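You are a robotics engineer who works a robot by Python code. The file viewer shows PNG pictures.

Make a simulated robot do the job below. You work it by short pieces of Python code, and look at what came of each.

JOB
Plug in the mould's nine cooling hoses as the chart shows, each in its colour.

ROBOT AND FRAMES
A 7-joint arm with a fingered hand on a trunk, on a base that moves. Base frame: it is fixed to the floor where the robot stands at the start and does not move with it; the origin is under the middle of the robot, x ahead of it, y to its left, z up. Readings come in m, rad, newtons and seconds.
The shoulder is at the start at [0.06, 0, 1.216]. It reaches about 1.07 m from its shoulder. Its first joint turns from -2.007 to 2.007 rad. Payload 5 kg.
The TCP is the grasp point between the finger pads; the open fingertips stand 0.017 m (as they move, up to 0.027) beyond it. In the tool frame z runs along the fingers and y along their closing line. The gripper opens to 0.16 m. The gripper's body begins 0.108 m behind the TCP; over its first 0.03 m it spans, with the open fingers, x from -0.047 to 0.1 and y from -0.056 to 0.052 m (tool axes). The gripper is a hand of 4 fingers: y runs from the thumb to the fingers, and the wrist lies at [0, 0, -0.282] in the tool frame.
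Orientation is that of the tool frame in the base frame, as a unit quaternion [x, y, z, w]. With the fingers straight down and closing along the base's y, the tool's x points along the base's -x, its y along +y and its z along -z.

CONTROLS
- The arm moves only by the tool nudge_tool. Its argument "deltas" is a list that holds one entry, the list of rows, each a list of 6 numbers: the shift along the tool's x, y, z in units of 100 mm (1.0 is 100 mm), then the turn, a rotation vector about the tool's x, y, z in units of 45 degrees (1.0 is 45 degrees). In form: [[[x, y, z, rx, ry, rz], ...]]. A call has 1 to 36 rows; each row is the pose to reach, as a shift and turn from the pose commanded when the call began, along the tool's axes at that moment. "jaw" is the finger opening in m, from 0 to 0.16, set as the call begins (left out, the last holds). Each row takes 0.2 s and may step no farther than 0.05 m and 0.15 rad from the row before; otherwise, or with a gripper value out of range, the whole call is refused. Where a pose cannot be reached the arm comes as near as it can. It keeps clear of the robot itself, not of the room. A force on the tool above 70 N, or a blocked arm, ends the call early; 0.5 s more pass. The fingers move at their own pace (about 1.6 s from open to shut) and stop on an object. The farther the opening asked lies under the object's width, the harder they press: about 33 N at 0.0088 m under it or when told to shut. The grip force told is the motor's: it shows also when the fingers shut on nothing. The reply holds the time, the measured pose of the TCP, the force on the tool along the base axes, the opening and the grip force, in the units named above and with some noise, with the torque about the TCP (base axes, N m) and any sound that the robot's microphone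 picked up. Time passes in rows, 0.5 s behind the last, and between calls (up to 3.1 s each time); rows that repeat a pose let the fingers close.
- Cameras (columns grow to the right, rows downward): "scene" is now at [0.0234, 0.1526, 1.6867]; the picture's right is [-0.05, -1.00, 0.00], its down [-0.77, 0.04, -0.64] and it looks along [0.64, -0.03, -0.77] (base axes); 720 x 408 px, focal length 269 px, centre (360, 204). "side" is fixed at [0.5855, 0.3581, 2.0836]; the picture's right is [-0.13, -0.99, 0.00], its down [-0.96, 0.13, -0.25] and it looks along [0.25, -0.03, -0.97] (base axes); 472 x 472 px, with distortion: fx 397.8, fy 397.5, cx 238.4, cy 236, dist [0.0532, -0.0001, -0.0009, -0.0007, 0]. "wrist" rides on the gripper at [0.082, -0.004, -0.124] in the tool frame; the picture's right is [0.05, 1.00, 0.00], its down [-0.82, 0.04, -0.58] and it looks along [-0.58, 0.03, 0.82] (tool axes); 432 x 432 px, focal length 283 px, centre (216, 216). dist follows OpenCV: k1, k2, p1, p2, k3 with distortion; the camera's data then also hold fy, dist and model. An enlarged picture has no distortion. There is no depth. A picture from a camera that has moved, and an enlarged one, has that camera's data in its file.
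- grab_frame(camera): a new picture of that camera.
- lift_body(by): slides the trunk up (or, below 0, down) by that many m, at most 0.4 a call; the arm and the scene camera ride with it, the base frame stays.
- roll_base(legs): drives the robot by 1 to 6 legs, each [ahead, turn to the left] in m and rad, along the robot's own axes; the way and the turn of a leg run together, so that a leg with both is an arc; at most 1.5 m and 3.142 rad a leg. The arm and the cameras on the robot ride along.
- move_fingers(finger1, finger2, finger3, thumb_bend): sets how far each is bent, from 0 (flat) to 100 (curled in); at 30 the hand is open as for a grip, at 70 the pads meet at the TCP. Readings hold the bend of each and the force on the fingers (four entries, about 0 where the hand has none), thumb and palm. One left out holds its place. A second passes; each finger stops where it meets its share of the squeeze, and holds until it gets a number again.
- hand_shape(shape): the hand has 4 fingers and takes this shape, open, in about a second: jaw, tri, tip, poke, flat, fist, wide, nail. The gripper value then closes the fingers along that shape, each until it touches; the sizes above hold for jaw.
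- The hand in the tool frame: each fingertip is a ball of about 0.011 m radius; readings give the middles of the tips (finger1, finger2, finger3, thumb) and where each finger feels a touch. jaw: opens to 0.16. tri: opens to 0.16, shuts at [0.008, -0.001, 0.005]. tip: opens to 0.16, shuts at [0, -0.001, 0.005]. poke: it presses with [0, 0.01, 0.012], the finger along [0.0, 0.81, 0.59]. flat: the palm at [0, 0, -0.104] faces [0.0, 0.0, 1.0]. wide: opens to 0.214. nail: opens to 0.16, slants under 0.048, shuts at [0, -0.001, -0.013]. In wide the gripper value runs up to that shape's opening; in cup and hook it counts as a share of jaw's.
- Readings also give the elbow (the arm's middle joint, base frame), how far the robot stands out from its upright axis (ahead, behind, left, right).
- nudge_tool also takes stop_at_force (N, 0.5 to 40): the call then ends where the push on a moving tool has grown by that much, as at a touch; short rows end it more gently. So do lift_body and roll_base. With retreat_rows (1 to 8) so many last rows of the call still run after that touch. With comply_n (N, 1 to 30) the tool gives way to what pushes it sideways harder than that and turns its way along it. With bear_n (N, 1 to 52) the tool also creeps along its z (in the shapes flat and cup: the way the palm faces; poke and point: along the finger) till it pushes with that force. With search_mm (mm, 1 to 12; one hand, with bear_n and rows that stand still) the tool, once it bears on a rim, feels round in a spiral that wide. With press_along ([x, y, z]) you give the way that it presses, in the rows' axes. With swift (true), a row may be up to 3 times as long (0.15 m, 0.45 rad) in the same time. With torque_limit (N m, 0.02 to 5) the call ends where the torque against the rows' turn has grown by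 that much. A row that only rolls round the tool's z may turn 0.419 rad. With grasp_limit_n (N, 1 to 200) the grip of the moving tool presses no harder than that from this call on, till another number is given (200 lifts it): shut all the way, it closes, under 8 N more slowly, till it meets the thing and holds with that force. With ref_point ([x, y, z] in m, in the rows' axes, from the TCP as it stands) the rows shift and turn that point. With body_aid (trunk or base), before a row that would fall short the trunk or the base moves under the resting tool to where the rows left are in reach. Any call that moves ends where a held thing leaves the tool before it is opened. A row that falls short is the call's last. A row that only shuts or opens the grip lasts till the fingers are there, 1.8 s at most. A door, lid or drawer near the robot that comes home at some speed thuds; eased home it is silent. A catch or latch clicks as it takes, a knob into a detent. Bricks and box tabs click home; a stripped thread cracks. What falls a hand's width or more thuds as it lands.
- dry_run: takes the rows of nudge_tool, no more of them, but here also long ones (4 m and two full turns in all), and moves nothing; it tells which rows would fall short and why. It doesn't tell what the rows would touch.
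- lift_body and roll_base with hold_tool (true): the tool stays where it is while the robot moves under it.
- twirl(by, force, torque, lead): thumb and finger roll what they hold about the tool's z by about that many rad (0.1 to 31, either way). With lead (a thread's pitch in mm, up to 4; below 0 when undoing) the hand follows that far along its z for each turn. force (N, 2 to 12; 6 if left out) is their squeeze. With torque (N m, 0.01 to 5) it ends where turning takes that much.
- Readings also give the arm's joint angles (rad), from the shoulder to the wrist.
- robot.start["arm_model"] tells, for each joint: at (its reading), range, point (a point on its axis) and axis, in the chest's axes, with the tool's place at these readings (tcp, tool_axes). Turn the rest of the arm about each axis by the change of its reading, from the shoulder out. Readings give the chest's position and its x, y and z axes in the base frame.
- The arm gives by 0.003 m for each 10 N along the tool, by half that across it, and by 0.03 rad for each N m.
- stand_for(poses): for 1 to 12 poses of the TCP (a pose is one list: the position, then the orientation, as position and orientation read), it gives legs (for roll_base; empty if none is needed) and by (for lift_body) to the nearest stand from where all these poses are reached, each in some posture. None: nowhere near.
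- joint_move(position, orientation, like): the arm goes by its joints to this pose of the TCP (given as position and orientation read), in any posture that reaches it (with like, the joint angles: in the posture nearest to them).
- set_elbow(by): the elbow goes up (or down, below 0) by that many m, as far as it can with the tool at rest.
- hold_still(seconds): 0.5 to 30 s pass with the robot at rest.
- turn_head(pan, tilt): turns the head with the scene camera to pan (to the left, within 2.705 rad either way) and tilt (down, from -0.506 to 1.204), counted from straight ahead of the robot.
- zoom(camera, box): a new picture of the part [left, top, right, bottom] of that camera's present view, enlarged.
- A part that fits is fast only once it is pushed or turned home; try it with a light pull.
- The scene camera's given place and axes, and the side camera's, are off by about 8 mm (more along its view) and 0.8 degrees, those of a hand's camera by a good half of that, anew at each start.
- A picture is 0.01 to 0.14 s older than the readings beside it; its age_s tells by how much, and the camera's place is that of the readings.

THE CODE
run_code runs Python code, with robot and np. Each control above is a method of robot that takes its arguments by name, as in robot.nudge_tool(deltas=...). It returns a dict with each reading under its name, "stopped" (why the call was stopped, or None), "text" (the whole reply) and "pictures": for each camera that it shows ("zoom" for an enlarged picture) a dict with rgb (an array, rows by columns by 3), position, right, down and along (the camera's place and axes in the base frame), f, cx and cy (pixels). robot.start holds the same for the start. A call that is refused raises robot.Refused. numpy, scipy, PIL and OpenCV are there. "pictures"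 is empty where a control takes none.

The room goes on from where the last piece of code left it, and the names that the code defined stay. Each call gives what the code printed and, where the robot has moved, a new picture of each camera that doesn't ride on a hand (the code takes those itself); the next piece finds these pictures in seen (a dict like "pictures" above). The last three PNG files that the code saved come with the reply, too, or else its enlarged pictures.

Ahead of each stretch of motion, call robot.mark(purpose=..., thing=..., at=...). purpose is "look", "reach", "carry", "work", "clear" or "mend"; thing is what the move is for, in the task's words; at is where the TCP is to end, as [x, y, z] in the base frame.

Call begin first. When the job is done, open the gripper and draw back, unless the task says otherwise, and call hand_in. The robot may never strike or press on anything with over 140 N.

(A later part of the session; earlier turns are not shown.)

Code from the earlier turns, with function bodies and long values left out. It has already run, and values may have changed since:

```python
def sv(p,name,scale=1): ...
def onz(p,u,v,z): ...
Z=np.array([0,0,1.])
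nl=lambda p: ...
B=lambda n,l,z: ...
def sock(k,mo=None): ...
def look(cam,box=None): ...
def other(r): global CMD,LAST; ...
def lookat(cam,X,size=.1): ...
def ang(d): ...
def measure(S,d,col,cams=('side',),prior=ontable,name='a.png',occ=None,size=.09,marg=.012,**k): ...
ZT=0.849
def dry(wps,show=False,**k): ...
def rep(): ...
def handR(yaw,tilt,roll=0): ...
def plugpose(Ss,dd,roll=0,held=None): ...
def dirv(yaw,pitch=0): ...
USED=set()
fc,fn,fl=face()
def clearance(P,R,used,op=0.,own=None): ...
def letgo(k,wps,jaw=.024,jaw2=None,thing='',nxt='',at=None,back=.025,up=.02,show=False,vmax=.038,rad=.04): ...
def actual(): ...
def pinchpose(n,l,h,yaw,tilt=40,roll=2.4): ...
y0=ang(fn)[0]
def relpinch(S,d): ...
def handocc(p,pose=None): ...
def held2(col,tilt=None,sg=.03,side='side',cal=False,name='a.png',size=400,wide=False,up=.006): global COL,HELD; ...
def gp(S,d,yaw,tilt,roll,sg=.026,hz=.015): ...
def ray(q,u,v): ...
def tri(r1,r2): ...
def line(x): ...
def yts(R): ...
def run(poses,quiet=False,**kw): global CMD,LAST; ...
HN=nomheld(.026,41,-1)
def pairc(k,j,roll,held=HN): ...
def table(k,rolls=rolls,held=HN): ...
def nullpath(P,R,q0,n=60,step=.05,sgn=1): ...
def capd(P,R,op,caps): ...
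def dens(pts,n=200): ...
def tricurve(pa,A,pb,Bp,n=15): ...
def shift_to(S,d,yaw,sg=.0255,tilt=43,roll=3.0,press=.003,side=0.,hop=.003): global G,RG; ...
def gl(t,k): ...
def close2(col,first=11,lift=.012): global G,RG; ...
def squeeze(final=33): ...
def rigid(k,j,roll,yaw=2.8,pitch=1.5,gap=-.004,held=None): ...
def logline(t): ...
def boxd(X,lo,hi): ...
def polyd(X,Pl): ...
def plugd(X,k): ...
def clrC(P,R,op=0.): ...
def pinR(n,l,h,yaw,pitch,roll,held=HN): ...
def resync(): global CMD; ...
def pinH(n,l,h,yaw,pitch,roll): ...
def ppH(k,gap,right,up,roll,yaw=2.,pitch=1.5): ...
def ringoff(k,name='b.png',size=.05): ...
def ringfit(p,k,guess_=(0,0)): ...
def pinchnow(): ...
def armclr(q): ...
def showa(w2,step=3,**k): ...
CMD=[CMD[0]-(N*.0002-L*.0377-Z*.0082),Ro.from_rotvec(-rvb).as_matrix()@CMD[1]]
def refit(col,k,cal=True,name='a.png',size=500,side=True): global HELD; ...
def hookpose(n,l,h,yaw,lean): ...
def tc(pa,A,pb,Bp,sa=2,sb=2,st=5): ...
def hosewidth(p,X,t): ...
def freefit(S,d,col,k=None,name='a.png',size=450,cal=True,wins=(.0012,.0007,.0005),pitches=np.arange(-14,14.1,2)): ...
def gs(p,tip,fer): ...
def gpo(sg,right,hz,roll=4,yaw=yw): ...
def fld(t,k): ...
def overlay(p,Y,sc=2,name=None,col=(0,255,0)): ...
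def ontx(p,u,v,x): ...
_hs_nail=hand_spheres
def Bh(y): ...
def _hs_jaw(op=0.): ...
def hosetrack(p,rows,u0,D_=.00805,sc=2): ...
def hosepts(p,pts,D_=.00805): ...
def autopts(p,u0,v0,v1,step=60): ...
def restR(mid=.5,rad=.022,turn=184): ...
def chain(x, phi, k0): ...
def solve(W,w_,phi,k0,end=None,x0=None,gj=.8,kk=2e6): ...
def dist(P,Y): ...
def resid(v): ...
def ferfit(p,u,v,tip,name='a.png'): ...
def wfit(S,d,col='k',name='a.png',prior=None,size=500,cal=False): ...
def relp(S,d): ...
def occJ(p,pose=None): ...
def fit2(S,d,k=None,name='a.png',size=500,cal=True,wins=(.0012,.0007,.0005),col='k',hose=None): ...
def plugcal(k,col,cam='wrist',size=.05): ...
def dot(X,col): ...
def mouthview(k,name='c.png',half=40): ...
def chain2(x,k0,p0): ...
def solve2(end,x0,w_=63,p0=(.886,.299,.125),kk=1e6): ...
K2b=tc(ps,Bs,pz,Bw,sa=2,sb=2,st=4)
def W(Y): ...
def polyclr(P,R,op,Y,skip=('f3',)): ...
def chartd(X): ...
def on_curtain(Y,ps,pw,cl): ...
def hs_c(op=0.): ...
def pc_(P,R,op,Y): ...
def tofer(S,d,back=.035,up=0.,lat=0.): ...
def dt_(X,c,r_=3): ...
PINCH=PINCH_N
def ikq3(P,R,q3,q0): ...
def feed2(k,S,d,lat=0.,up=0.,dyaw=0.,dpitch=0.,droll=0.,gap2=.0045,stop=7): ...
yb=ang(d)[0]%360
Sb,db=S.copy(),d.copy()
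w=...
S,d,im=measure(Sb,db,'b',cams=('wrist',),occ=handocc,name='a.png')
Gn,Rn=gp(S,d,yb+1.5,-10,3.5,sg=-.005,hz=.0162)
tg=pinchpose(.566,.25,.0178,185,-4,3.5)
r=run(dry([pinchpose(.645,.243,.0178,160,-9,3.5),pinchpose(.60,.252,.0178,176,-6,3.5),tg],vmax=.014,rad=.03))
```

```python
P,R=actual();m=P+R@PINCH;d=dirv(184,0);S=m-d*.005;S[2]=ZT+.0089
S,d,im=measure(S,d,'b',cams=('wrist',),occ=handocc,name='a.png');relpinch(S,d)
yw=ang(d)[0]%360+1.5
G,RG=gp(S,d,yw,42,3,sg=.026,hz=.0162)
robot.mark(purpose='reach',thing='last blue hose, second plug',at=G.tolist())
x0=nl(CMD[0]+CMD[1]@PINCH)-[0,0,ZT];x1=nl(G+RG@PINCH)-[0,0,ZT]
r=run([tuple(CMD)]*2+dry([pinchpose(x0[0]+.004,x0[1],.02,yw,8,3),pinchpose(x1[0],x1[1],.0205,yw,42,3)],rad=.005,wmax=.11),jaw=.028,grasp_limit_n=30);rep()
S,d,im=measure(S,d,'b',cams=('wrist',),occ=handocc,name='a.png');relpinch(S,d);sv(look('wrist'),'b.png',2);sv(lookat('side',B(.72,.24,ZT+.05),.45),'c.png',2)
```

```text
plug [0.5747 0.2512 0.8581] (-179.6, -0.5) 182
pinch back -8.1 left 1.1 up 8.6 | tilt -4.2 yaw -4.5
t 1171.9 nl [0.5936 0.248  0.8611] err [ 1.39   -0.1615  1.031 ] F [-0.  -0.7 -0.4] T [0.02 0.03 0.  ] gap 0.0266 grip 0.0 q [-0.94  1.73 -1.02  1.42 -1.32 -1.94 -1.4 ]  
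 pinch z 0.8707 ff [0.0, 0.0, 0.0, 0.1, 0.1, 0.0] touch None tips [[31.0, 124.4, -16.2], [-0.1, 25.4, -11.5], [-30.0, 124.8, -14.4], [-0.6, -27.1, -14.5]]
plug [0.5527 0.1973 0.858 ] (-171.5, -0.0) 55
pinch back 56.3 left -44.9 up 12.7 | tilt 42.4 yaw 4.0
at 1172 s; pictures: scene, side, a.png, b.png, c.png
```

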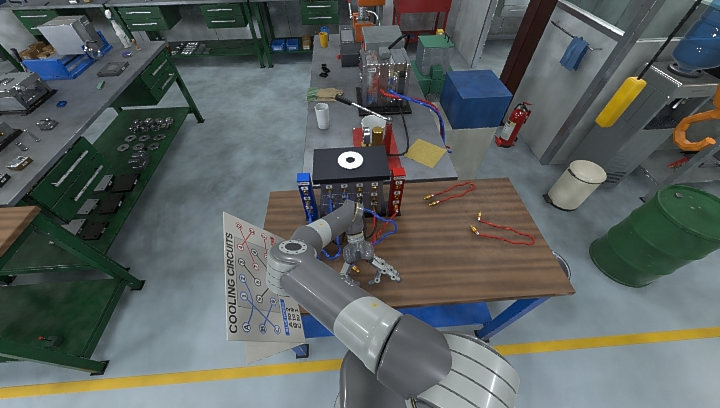

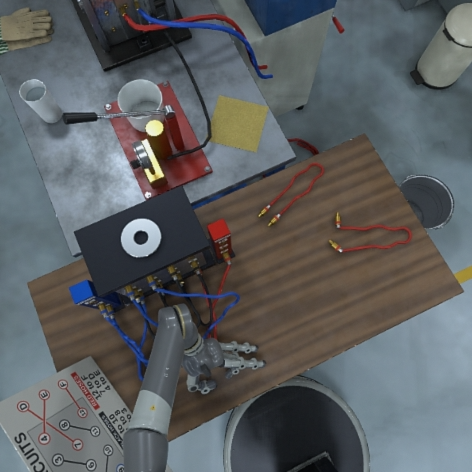

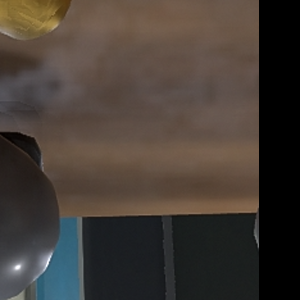

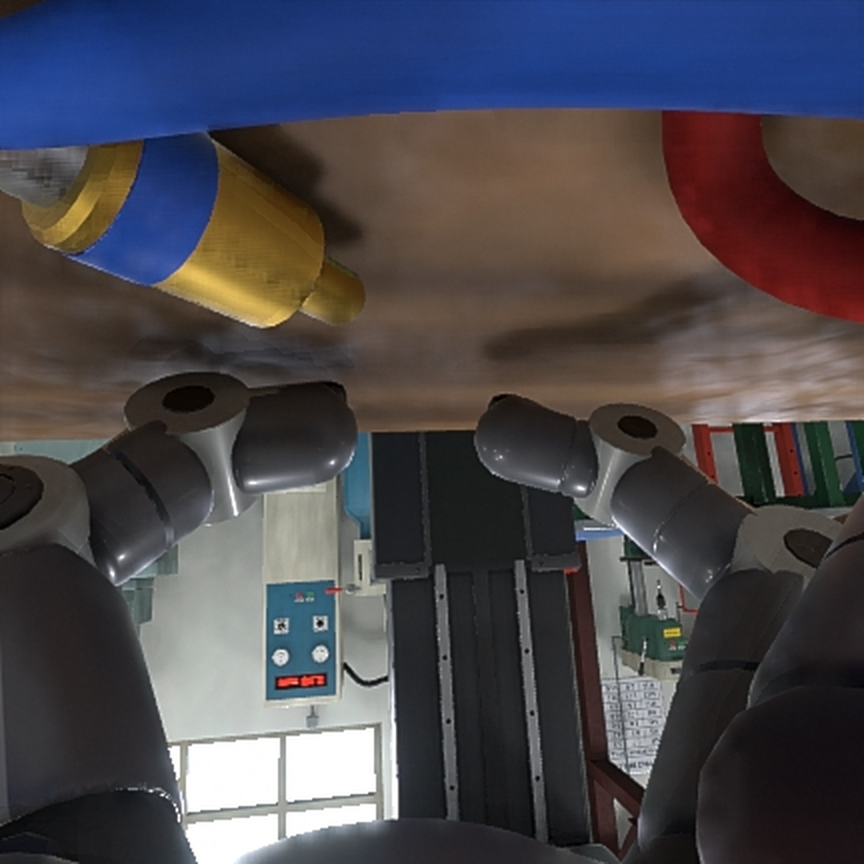

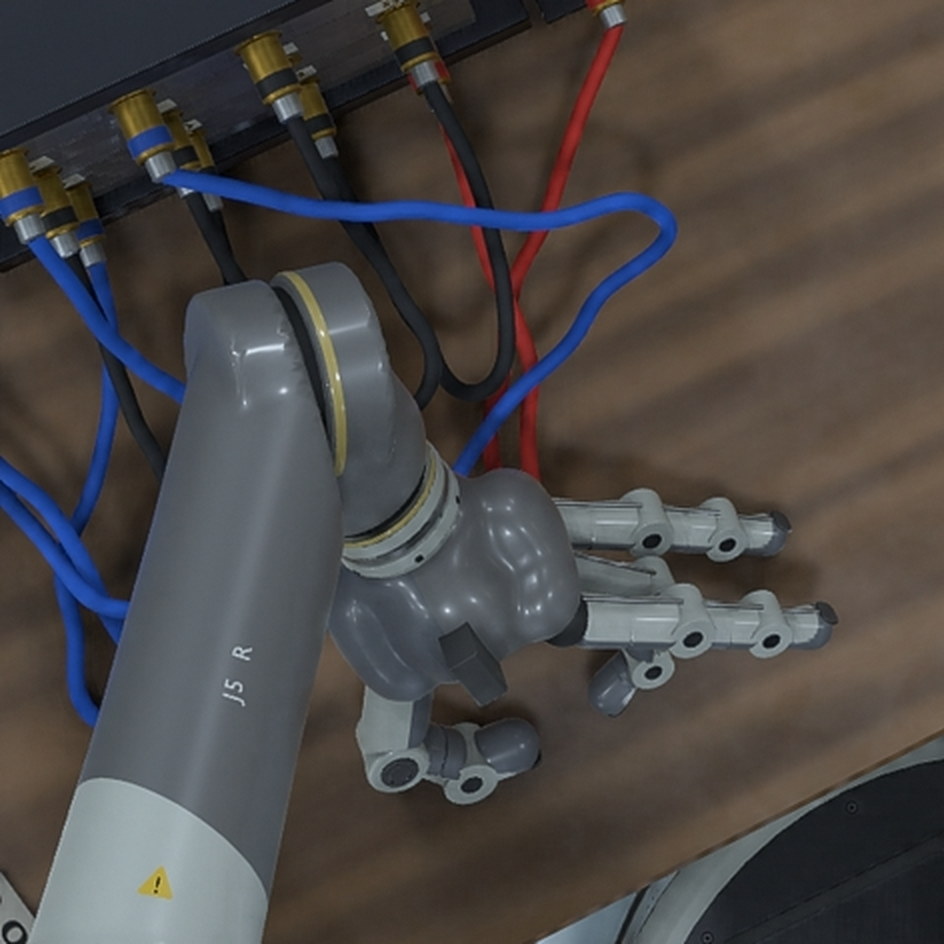

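```python
robot.mark(purpose='mend',thing='last blue hose, second plug',at=pinchpose(.69,.28,.04,195,0,0)[0].tolist())
r=run(dry([pinchpose(.598,.25,.05,184,30,3),pinchpose(.605,.245,.10,190,5,2)],rad=.02,wmax=.12));rep()
pw=look('wrist');sv(pw,'b.png',2);ps=lookat('side',B(.72,.26,ZT+.05),.3);sv(ps,'c.png',2);pc=lookat('scene',B(.70,.27,ZT+.03),.15);sv(pc,'a.png',1.5)
```

```text
t 1174.0 nl [0.6037 0.2408 0.9377] err [-0.7262 -1.1139  1.4384] F [ 0.1 -0.  -0.1] T [ 0.01 -0.    0.  ] gap 0.0266 grip 0.1 q [-1.42  1.66 -1.24  2.14 -0.97 -1.58 -2.02]  
 pinch z 0.9502 ff [0.0, 0.1, 0.0, 0.1, 0.0, 0.0] touch None tips [[31.0, 124.4, -16.2], [-0.1, 25.4, -11.5], [-30.0, 124.8, -14.4], [-0.6, -27.1, -14.5]]
at 1174 s; pictures: scene, side, b.png, c.png, a.png
```

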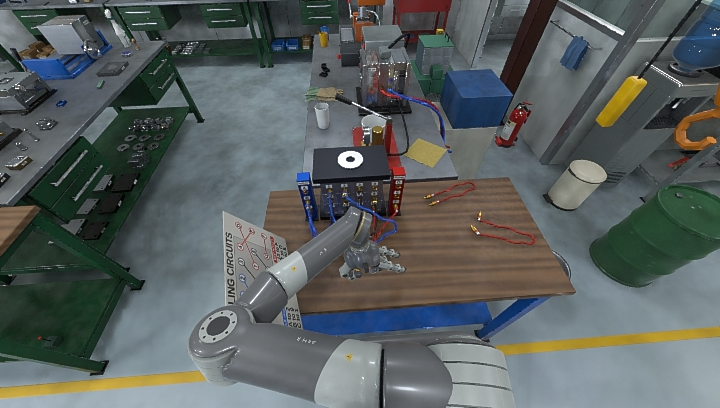

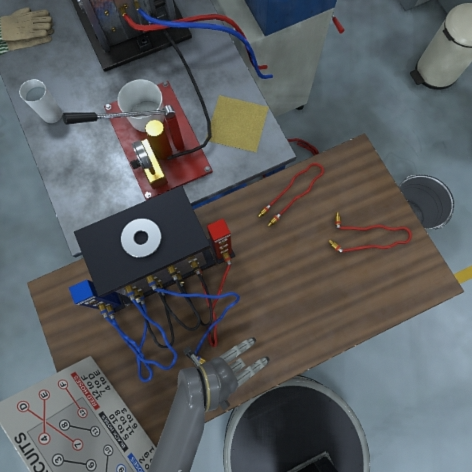

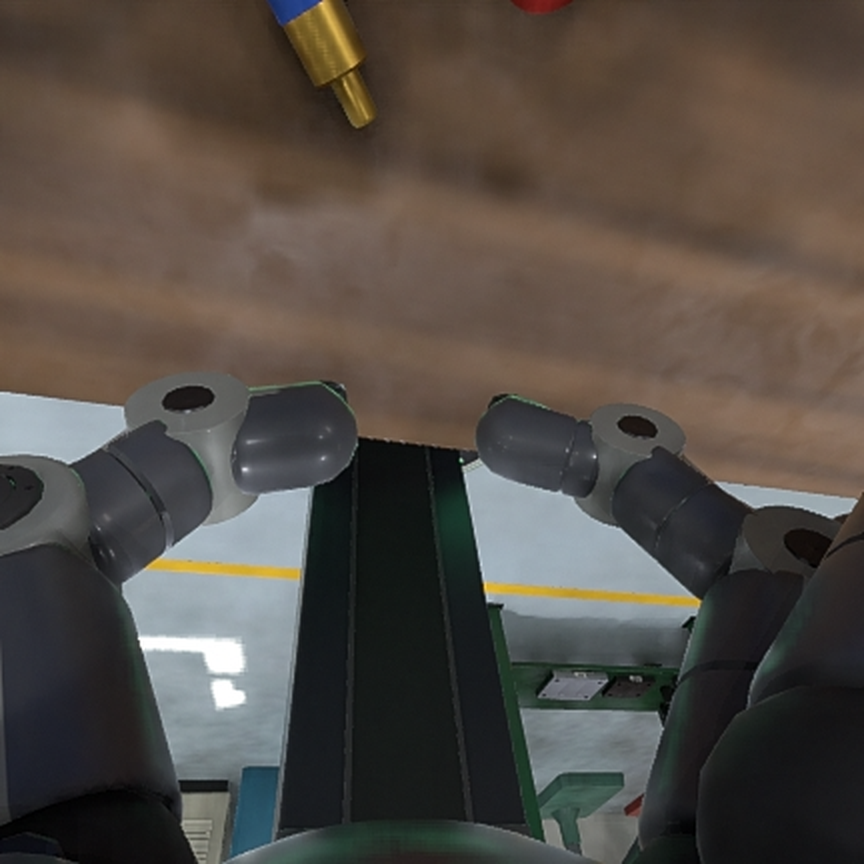

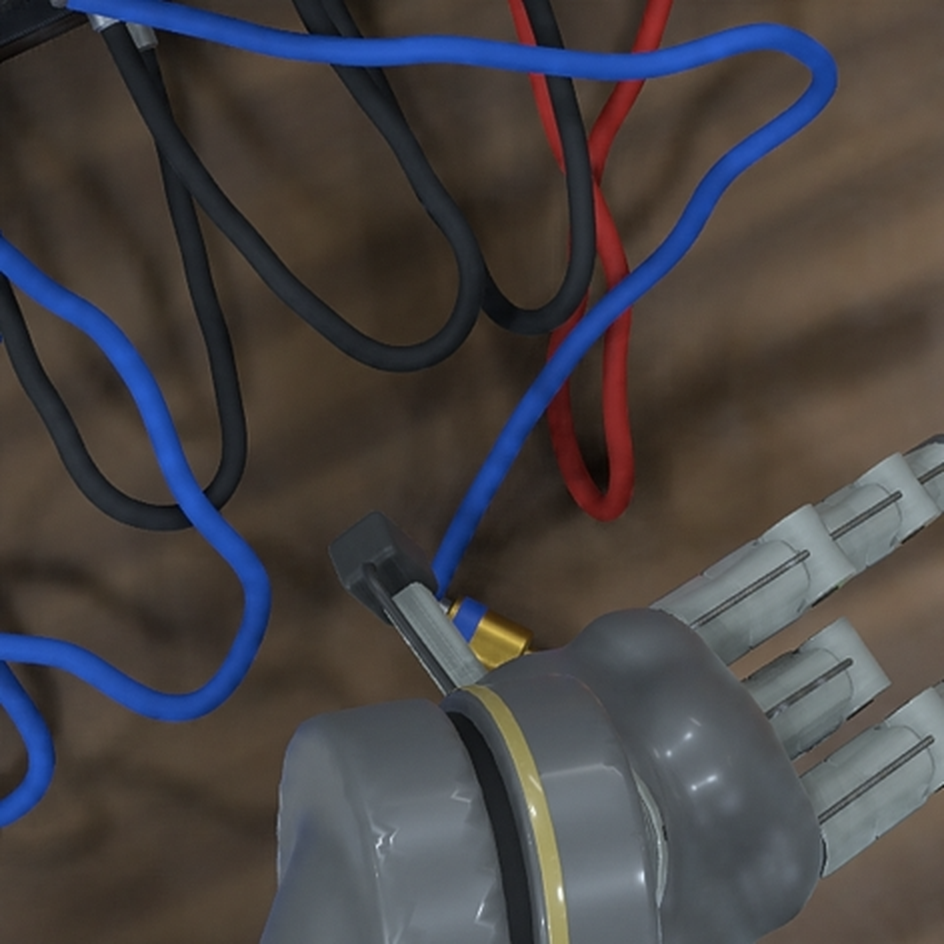

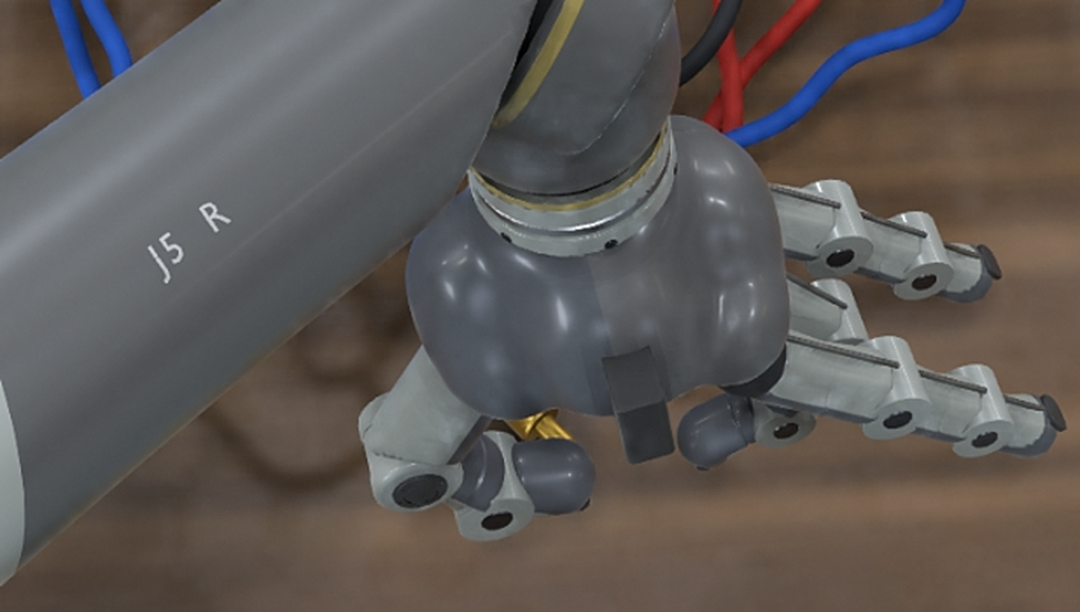

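```python
tip=onz(pw,364/2,121/2,ZT+.0035);o,dv=ray(ps,436/2,597/2);b=(tip-o)@dv;c_=np.sqrt(max(.0515**2-np.sum((o+dv*b-tip)**2),0));Fe=o+dv*(b-c_)
d=(tip-Fe)/np.linalg.norm(tip-Fe);S=Fe+d*.037;print(nl(tip)-[0,0,ZT],nl(Fe)-[0,0,ZT],ang(d))
tipprior=lambda S,d:(((S+d*.014)[2]-ZT-.0035)/.0007)**2
S,d,im=measure(S,d,'b',cams=('wrist','side'),prior=tipprior,occ=handocc,name='a.png')
P,R=plugpose(S,d,2.5,held=HN);print(nl(P+R@PINCH)-[0,0,ZT],yts(R));print(HN,R.T@(S-P-R@PINCH))
```

```text
[0.6496 0.2641 0.0035] [0.6909 0.2884 0.0223] (-149.5, -21.4)
plug [0.6599 0.2721 0.8478] (-140.4, 22.6) 401
[ 0.6798  0.2901 -0.0058] (np.float64(-141.4), np.float64(63.6), np.float64(0.5))
(array([-0.0159, -0.0013,  0.009 ]), array([-0.7546, -0.0175,  0.656 ])) [-0.0159  0.0004  0.022 ]
at 1174 s; pictures: a.png
```

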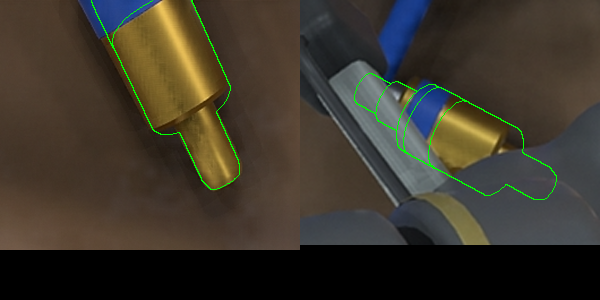

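```python
d=(tip-Fe)/np.linalg.norm(tip-Fe);S=Fe+d*.037
P,R=plugpose(S,d,2.5,held=HN);print(nl(P+R@PINCH)-[0,0,ZT],yts(R))
pre=(P-R[:,2]*.012+Z*.035,R)
r=run(dry([pinchpose(.655,.268,.095,205,14,2),pre],rad=.02)+[pre]);rep()
pw=look('wrist');sv(pw,'b.png',2);ps=lookat('side',S,.14);sv(ps,'c.png',2)
pz=lookat('wrist',S-d*.012,.08);sv(pz,'a.png',2)
```

```text
[0.6799 0.2833 0.0241] (np.float64(-150.5), np.float64(19.6), np.float64(-0.4))
t 1175.9 nl [0.6782 0.2811 0.9048] err [-2.2751 -0.6002 -2.4595] F [-6.3  0.8 -0.1] T [-0.03 -0.14 -0.29] gap 0.0283 grip 0.0 q [-1.2   1.74 -1.27  1.61 -1.17 -1.73 -1.96]  
 pinch z 0.9194 ff [0.0, 0.0, 0.0, 0.0, 0.1, 0.0] touch None tips [[30.1, 121.5, -12.8], [-0.1, 25.4, -11.5], [-30.0, 124.8, -14.4], [-0.6, -27.1, -14.5]]
at 1176 s; pictures: scene, side, b.png, c.png, a.png
```

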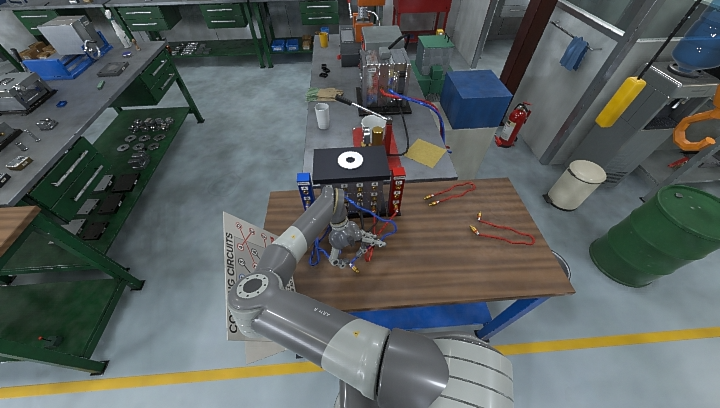

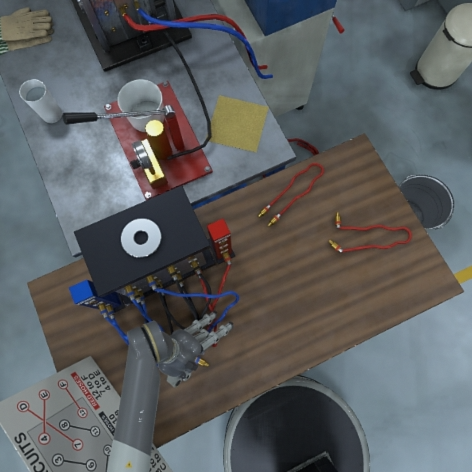

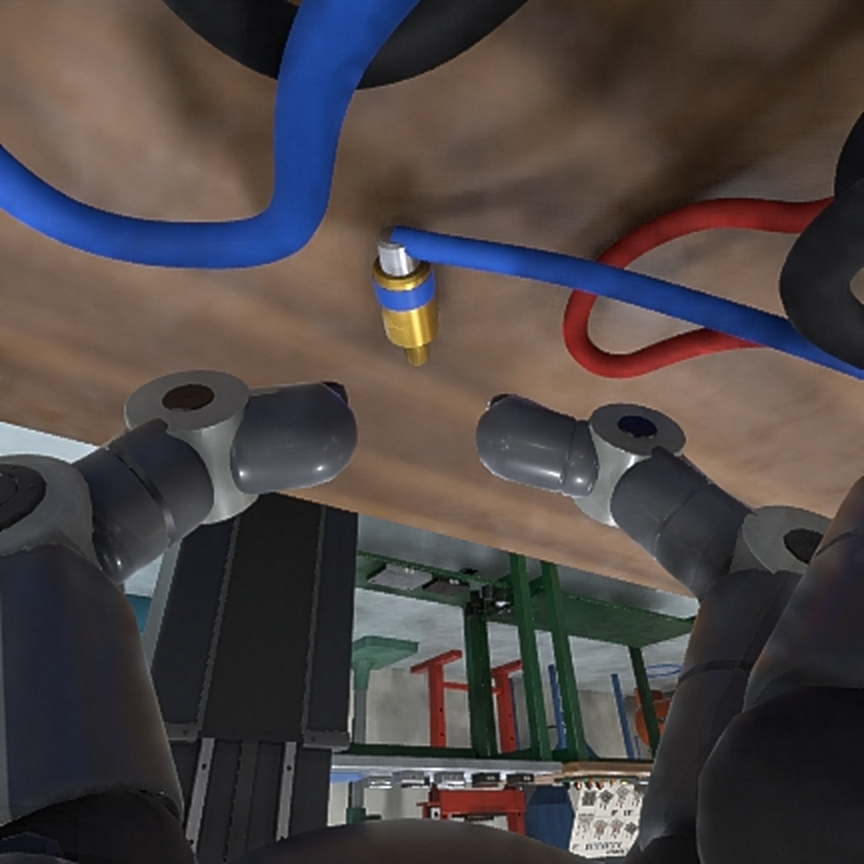

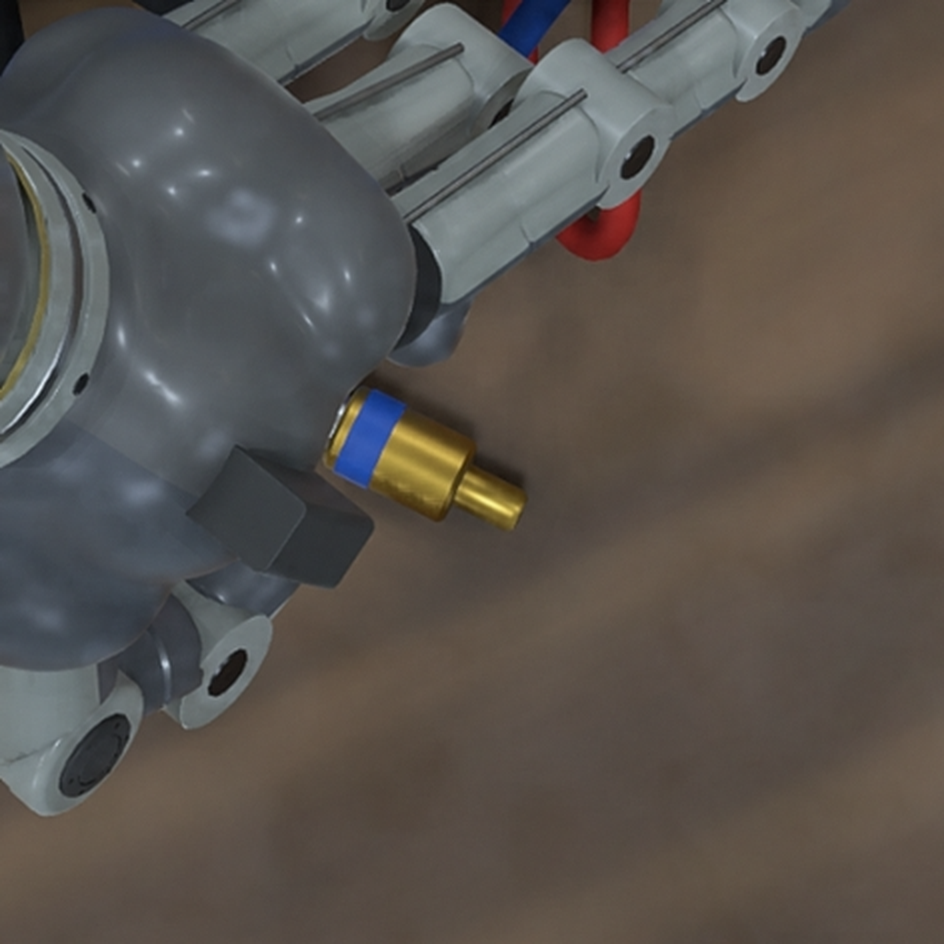

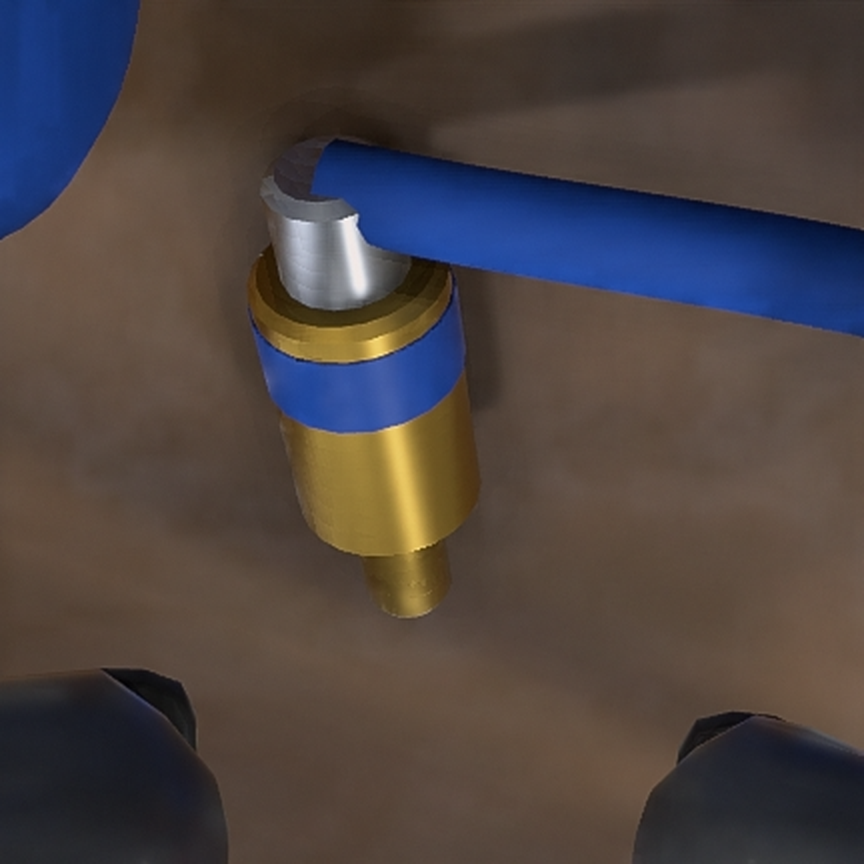

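```python
tip,e=tri(ray(pz,408/2,598/2),ray(ps,519/2,510/2));print(nl(tip)-[0,0,ZT],e)
Sx,e=tri(ray(pz,392/2,490/2),ray(ps,457/2,479/2));print(nl(Sx)-[0,0,ZT],e)
o,dv=ray(pz,333/2,175/2);b=(tip-o)@dv;c_=np.sqrt(max(.0515**2-np.sum((o+dv*b-tip)**2),0));Fe=o+dv*(b-c_);d=(tip-Fe)/np.linalg.norm(tip-Fe);S=Fe+d*.037;print(nl(Fe)-[0,0,ZT],ang(d))
S,d,im=measure(S,d,'b',cams=('wrist','side'),prior=lambda S,d:0.,occ=handocc,name='a.png',size=.08);print(nl(S+d*.014)-[0,0,ZT],nl(S-d*.037)-[0,0,ZT])
hand_spheres=_hs_nail
Yc1=np.array([(.886,.359,.185),(.85,.352,.175),(.80,.342,.155),(.76,.333,.135),(.72,.33,.115),(.69,.328,.10),(.67,.34,.09),(.665,.37,.08),(.69,.40,.07)])
Yk3=np.array([(.886,.239,.185),(.85,.24,.172),(.80,.243,.15),(.772,.25,.135),(.758,.272,.125),(.775,.29,.12),(.82,.296,.12),(.886,.299,.125)])
pw=look('wrist');overlay(pw,list(Yc1)+list(Yk3)+list(K2b[15:40:2]),name='b.png')
def pc2(P,R,op,Y):
    nm,H=hand_spheres(op);X=P+H[:,:3]@R.T;dd=polyd(X,W(Y))-.004-H[:,3];i=np.argsort(dd)[0];return int(round(dd[i]*1e3)),str(nm[i])
print('now',[pc2(*actual(),.0115,Y) for Y in (K2b,Yk3,Yc1)])
for yaw in (205,212):
  for lean in (-5,0,5,10):
    P,R=gp(S,d,yaw,lean,3,sg=.022,hz=.02);print(yaw,lean,[pc2(P,R,.0115,Y) for Y in (K2b,Yk3,Yc1)])
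```

```text
[0.6498 0.2656 0.0121] 0.0013865732799914928
[0.6611 0.2746 0.0111] 0.0008825787726982998
[0.6899 0.2979 0.0126] (-141.1, -0.6)
plug [0.6605 0.2744 0.8598] (-140.7, -1.6) 415
[0.6497 0.2655 0.0104] [0.6891 0.2978 0.0119]
now [(-6, 'f1'), (-6, 'f1'), (-8, 'cam')]
205 -5 [(9, 'f1'), (29, 'cam'), (-7, 'cam')]
205 0 [(7, 'f1'), (23, 'f1'), (-16, 'cam')]
205 5 [(5, 'f1'), (17, 'palm'), (-16, 'cam')]
205 10 [(5, 'f1'), (9, 'palm'), (-15, 'th')]
212 -5 [(4, 'f1'), (26, 'f1'), (-7, 'cam')]
212 0 [(3, 'f1'), (21, 'f1'), (-9, 'cam')]
212 5 [(3, 'f1'), (17, 'f1'), (-11, 'cam')]
212 10 [(4, 'f1'), (13, 'palm'), (-12, 'cam')]
at 1176 s; pictures: a.png, b.png
```

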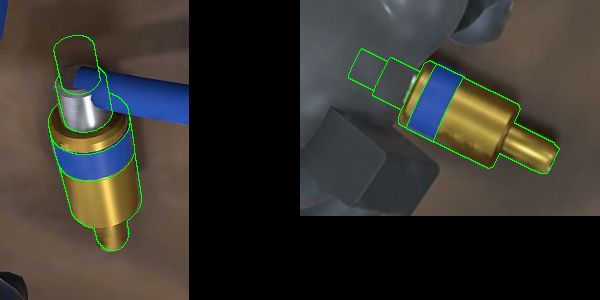

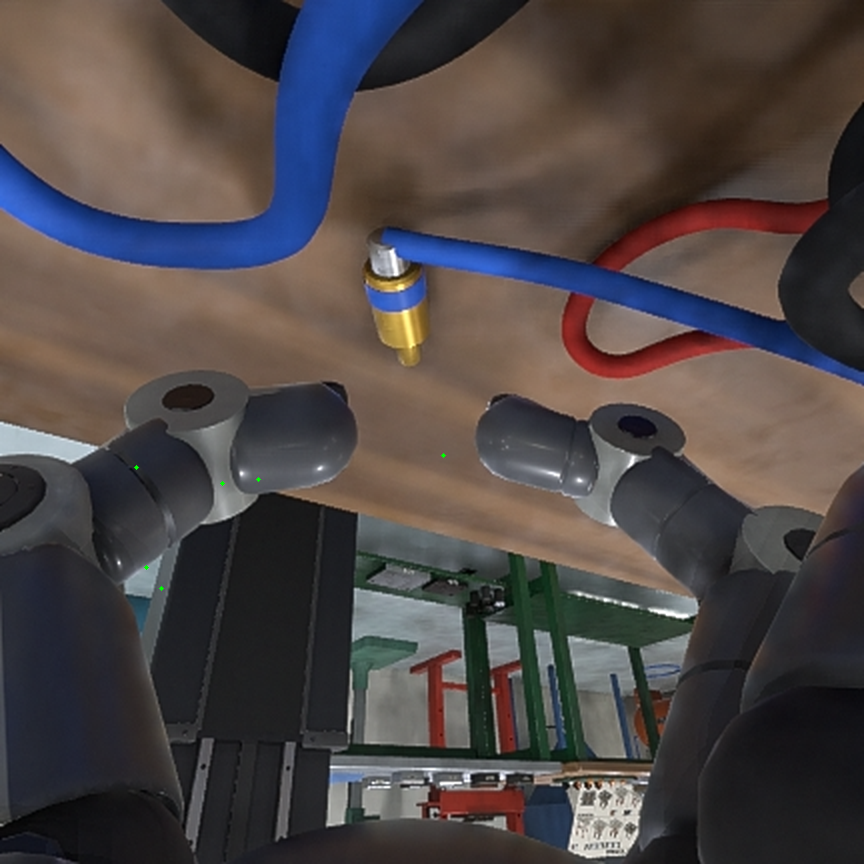

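```python
def bywidth(p,pts,sc=2):
    out=[]
    for u,v,wd in pts:
        o,dv=ray(p,u/sc,v/sc);rr=np.hypot(u/sc-p['cx'],v/sc-p['cy'])/p['f'];dist=.00805*p['f']/(wd/sc)*np.sqrt(1+rr*rr)**1.5;out.append(nl(o+dv*dist)-[0,0,ZT])
    return np.array(out)
Yc1=bywidth(pw,[(350,15,100),(315,90,76),(303,170,60),(285,232,52),(200,246,44),(100,232,43),(20,190,44)]);print(Yc1.round(3))
ps0=lookat('scene',B(.72,.34,ZT+.05),.3)
for yaw in (208,213):
  for lean in (0,6,12):
    P,R=gp(S,d,yaw,lean,3,sg=.022,hz=.0162);print(yaw,lean,[pc2(P,R,.0115,Y) for Y in (K2b,Yk3,Yc1)])
```

```text
[[0.756 0.338 0.088]
 [0.744 0.337 0.078]
 [0.73  0.334 0.07 ]
 [0.717 0.332 0.068]
 [0.695 0.342 0.054]
 [0.68  0.36  0.045]
 [0.674 0.377 0.036]]
208 0 [(7, 'f1'), (24, 'f1'), (10, 'cam')]
208 6 [(7, 'f1'), (15, 'palm'), (-1, 'cam')]
208 12 [(7, 'f1'), (8, 'palm'), (-8, 'cam')]
213 0 [(5, 'f1'), (22, 'f1'), (12, 'cam')]
213 6 [(6, 'f1'), (17, 'palm'), (2, 'cam')]
213 12 [(8, 'f1'), (11, 'palm'), (-5, 'cam')]
at 1176 s; pictures: 4938_zoom.png
```

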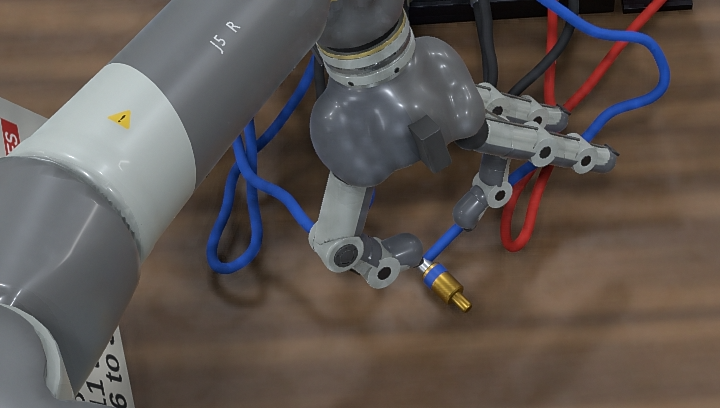

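```python
robot.mark(purpose='reach',thing='last blue hose, second plug',at=gp(S,d,214,8,4,sg=.022,hz=.0162)[0].tolist())
G,RG=gp(S,d,214,7,4,sg=.020,hz=.0162)
r=run(dry([(G+Z*.05+d*.008,handR(212,4,4)),(G+Z*.016,RG)],rad=.02,vmax=.02)+[(G+Z*.016,RG)]);rep()
S,d,im=measure(S,d,'b',cams=('wrist',),occ=handocc,name='a.png');relpinch(S,d);sv(look('wrist'),'b.png',2)
```

```text
t 1178.1 nl [0.6753 0.283  0.8682] err [-1.2269 -0.4561 -0.4172] F [-3.  -0.2  2. ] T [-0.05 -0.26 -0.23] gap 0.0283 grip 0.0 q [-1.37  1.8  -1.22  1.82 -1.   -1.46 -2.24]  
 pinch z 0.8833 ff [0.0, 0.0, 0.0, 0.1, 0.0, 0.1] touch None tips [[30.0, 131.3, -21.6], [-0.1, 25.4, -11.5], [-30.0, 124.8, -14.4], [-0.6, -27.1, -14.5]]
plug [0.6567 0.2753 0.8577] (-141.3, 0.3) 530
pinch back 21.6 left 1.5 up 24.9 | tilt 6.8 yaw 4.5
at 1179 s; pictures: scene, side, a.png, b.png
```

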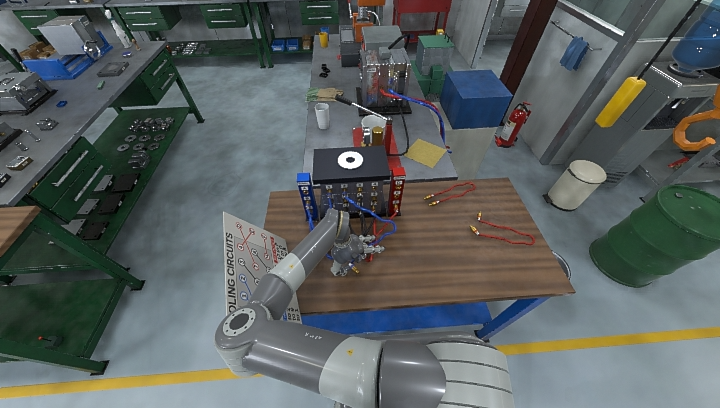

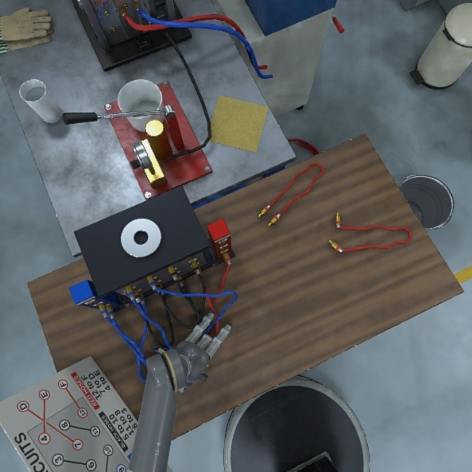

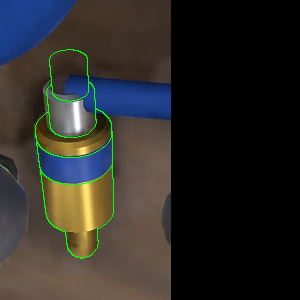

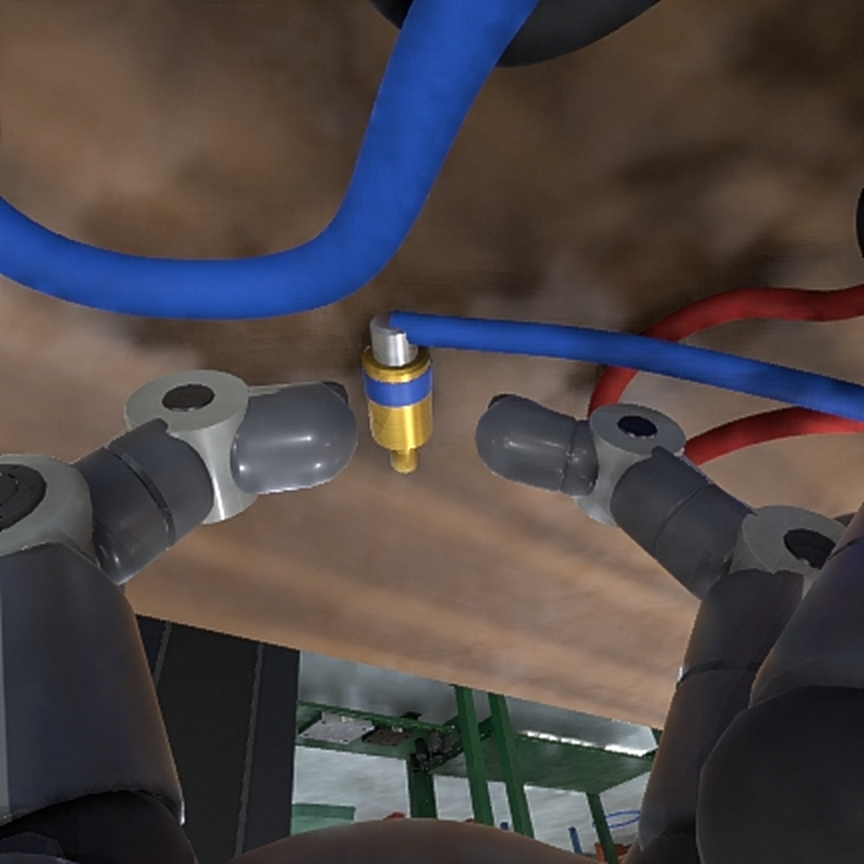

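```python
r=shift_to(S,d,215,sg=.0205,tilt=7,roll=3.5,press=.003,side=-.0005,hop=.005)
S,d,im=measure(S,d,'b',cams=('wrist',),occ=handocc,name='a.png');relpinch(S,d)
P,R=actual();v=P+R@np.array([0,-.0012,-.013])-S;y=np.cross(Z,d);y/=np.linalg.norm(y)
if abs(v@y)<.005 and r['finger forces'][4]>.5 and (P+R@PINCH)[2]<ZT+.0175:
    ok=close2('b',lift=.012);print(ok)
    if ok: print(squeeze())
sv(look('wrist'),'b.png',2)
```

```text
t 1180.0 nl [0.6751 0.284  0.8515] err [0.5268 0.0605 1.9114] F [-0.7 -0.5  4.7] T [ 0.   -0.22 -0.15] gap 0.0288 grip 0.1 q [-1.35  1.78 -1.17  1.8  -1.03 -1.38 -2.28]  
 pinch z 0.8650 ff [0.1, 0.0, 0.1, 0.0, 2.4, 0.1] touch [None, None, None, [0.0044, -0.0282, -0.0024]] tips [[30.1, 129.0, -20.9], [-0.1, 25.4, -11.5], [-30.0, 124.8, -14.4], [-0.6, -27.1, -14.5]]
plug [0.6582 0.2741 0.8582] (-140.3, 0.1) 883
pinch back 20.9 left 0.5 up 6.6 | tilt 6.7 yaw 4.6
 pinch z 0.8642 ff [0.0, 8.3, 0.0, 0.0, 8.4, 0.0] touch [None, [-0.0003, 0.0075, -0.0088], None, [0.0012, -0.01, -0.0106]] tips [[30.3, 117.0, -7.7], [-0.3, 13.6, -12.5], [-29.8, 114.0, -5.9], [-0.2, -19.5, -14.1]]
gap 0.0112 g 11.0
 pinch z 0.8750 ff [0.0, 9.0, 0.1, 0.0, 9.3, 0.0] touch [None, [-0.0001, 0.0069, -0.0091], None, [0.0012, -0.0102, -0.0113]] tips [[29.6, 109.7, -2.8], [-0.3, 13.6, -12.5], [-29.9, 99.0, 3.6], [0.4, -19.1, -13.7]]
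gap 0.0096 g 10.7 None
True
 pinch z 0.8753 ff [0.0, 28.1, 0.0, 0.0, 28.6, 0.0] touch [None, [-0.0006, 0.0065, -0.009], None, [-0.0006, -0.0092, -0.0101]] tips [[30.0, 103.0, 1.2], [-0.3, 13.6, -12.5], [-29.8, 95.2, 4.8], [-0.2, -18.2, -13.9]]
gap 0.0075 g 33.3 None
 pinch z 0.8753 ff [0.0, 28.1, 0.1, 0.1, 28.6, 0.0] touch [None, [-0.0005, 0.0068, -0.0091], None, [-0.0002, -0.0096, -0.01]] tips [[30.0, 123.2, -13.3], [-0.3, 13.6, -12.5], [-29.5, 125.3, -15.9], [-0.2, -18.2, -13.9]]
True
at 1185 s; pictures: scene, side, a.png, b.png
```

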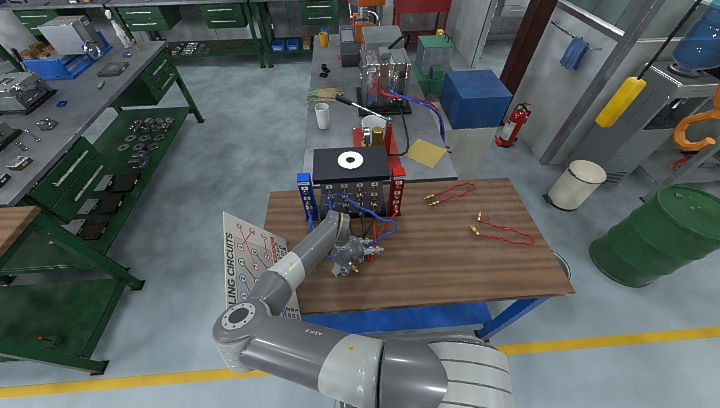

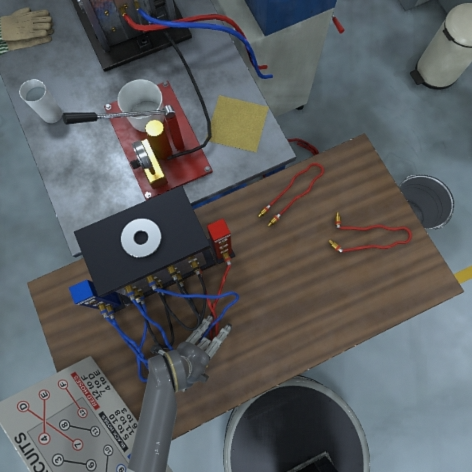

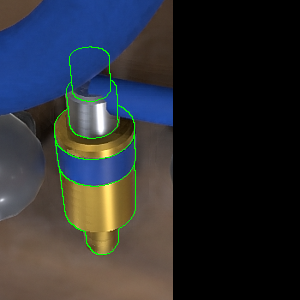

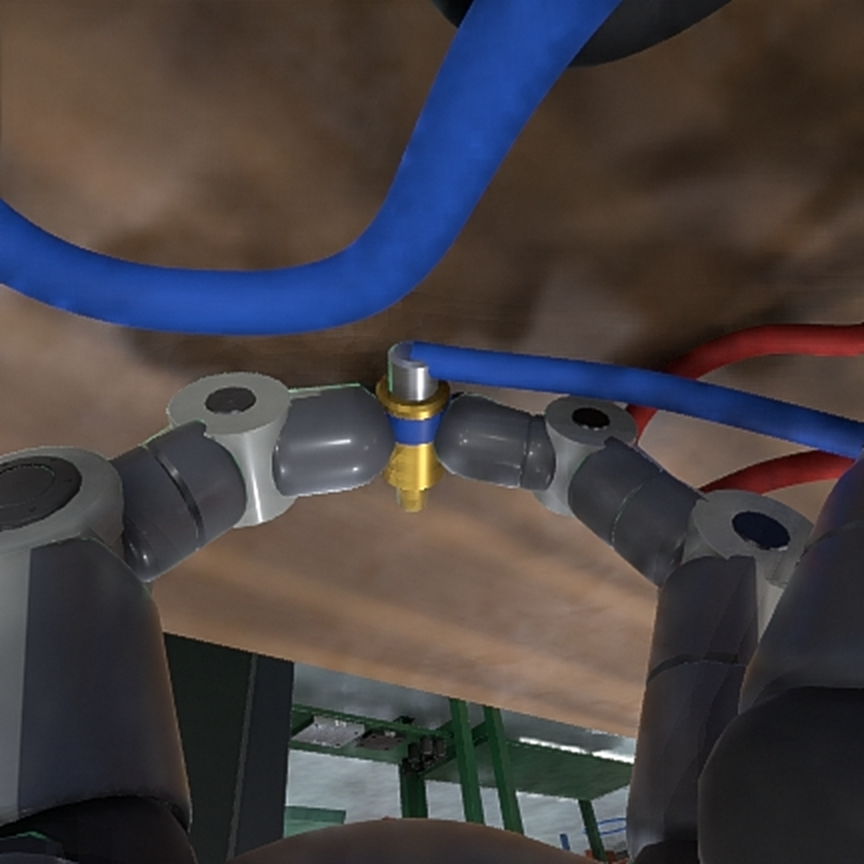

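```python
S,d,im=held2('b',tilt=7,sg=.021,wide=True,name='a.png',size=500,side=False)
for roll in (5,0,-8,-15):
    P,R=plugpose(sock('A')+fn*.004,dirv(y0+1,1),roll);print(roll,[(round(a*1e3),b) for a,b in clearance(P,R,USED)[:5]],clrC(P,R)['chart'])
sv(lookat('side',B(.74,.24,ZT+.05),.25),'c.png',2);sv(lookat('scene',B(.74,.22,ZT+.05),.2),'b.png',1.5)
```

```text
plug [0.6554 0.2743 0.8663] (-144.8, 1.0) (37.6, 1.5, -2.9, 0.5, 'alt', 34.0) (37.6, 0.0, 0.0, -0.0) | back 20.6 up 9.8, y -0.5, tilt 5.5 yaw 0.2
5 [(-5, 'th-top'), (4, 'th-mfL'), (5, 'th-face'), (26, 'th-1'), (50, 'f2-B')] (100, 'f1')
0 [(-5, 'th-top'), (4, 'th-mfL'), (5, 'th-face'), (31, 'th-1'), (49, 'f2-B')] (94, 'f1')
-8 [(-5, 'th-top'), (4, 'th-mfL'), (7, 'th-face'), (39, 'th-1'), (47, 'f2-B')] (87, 'f1')
-15 [(-5, 'th-top'), (4, 'th-mfL'), (13, 'th-face'), (44, 'th-1'), (45, 'f2-B')] (82, 'f1')
at 1185 s; pictures: a.png, c.png, b.png
```

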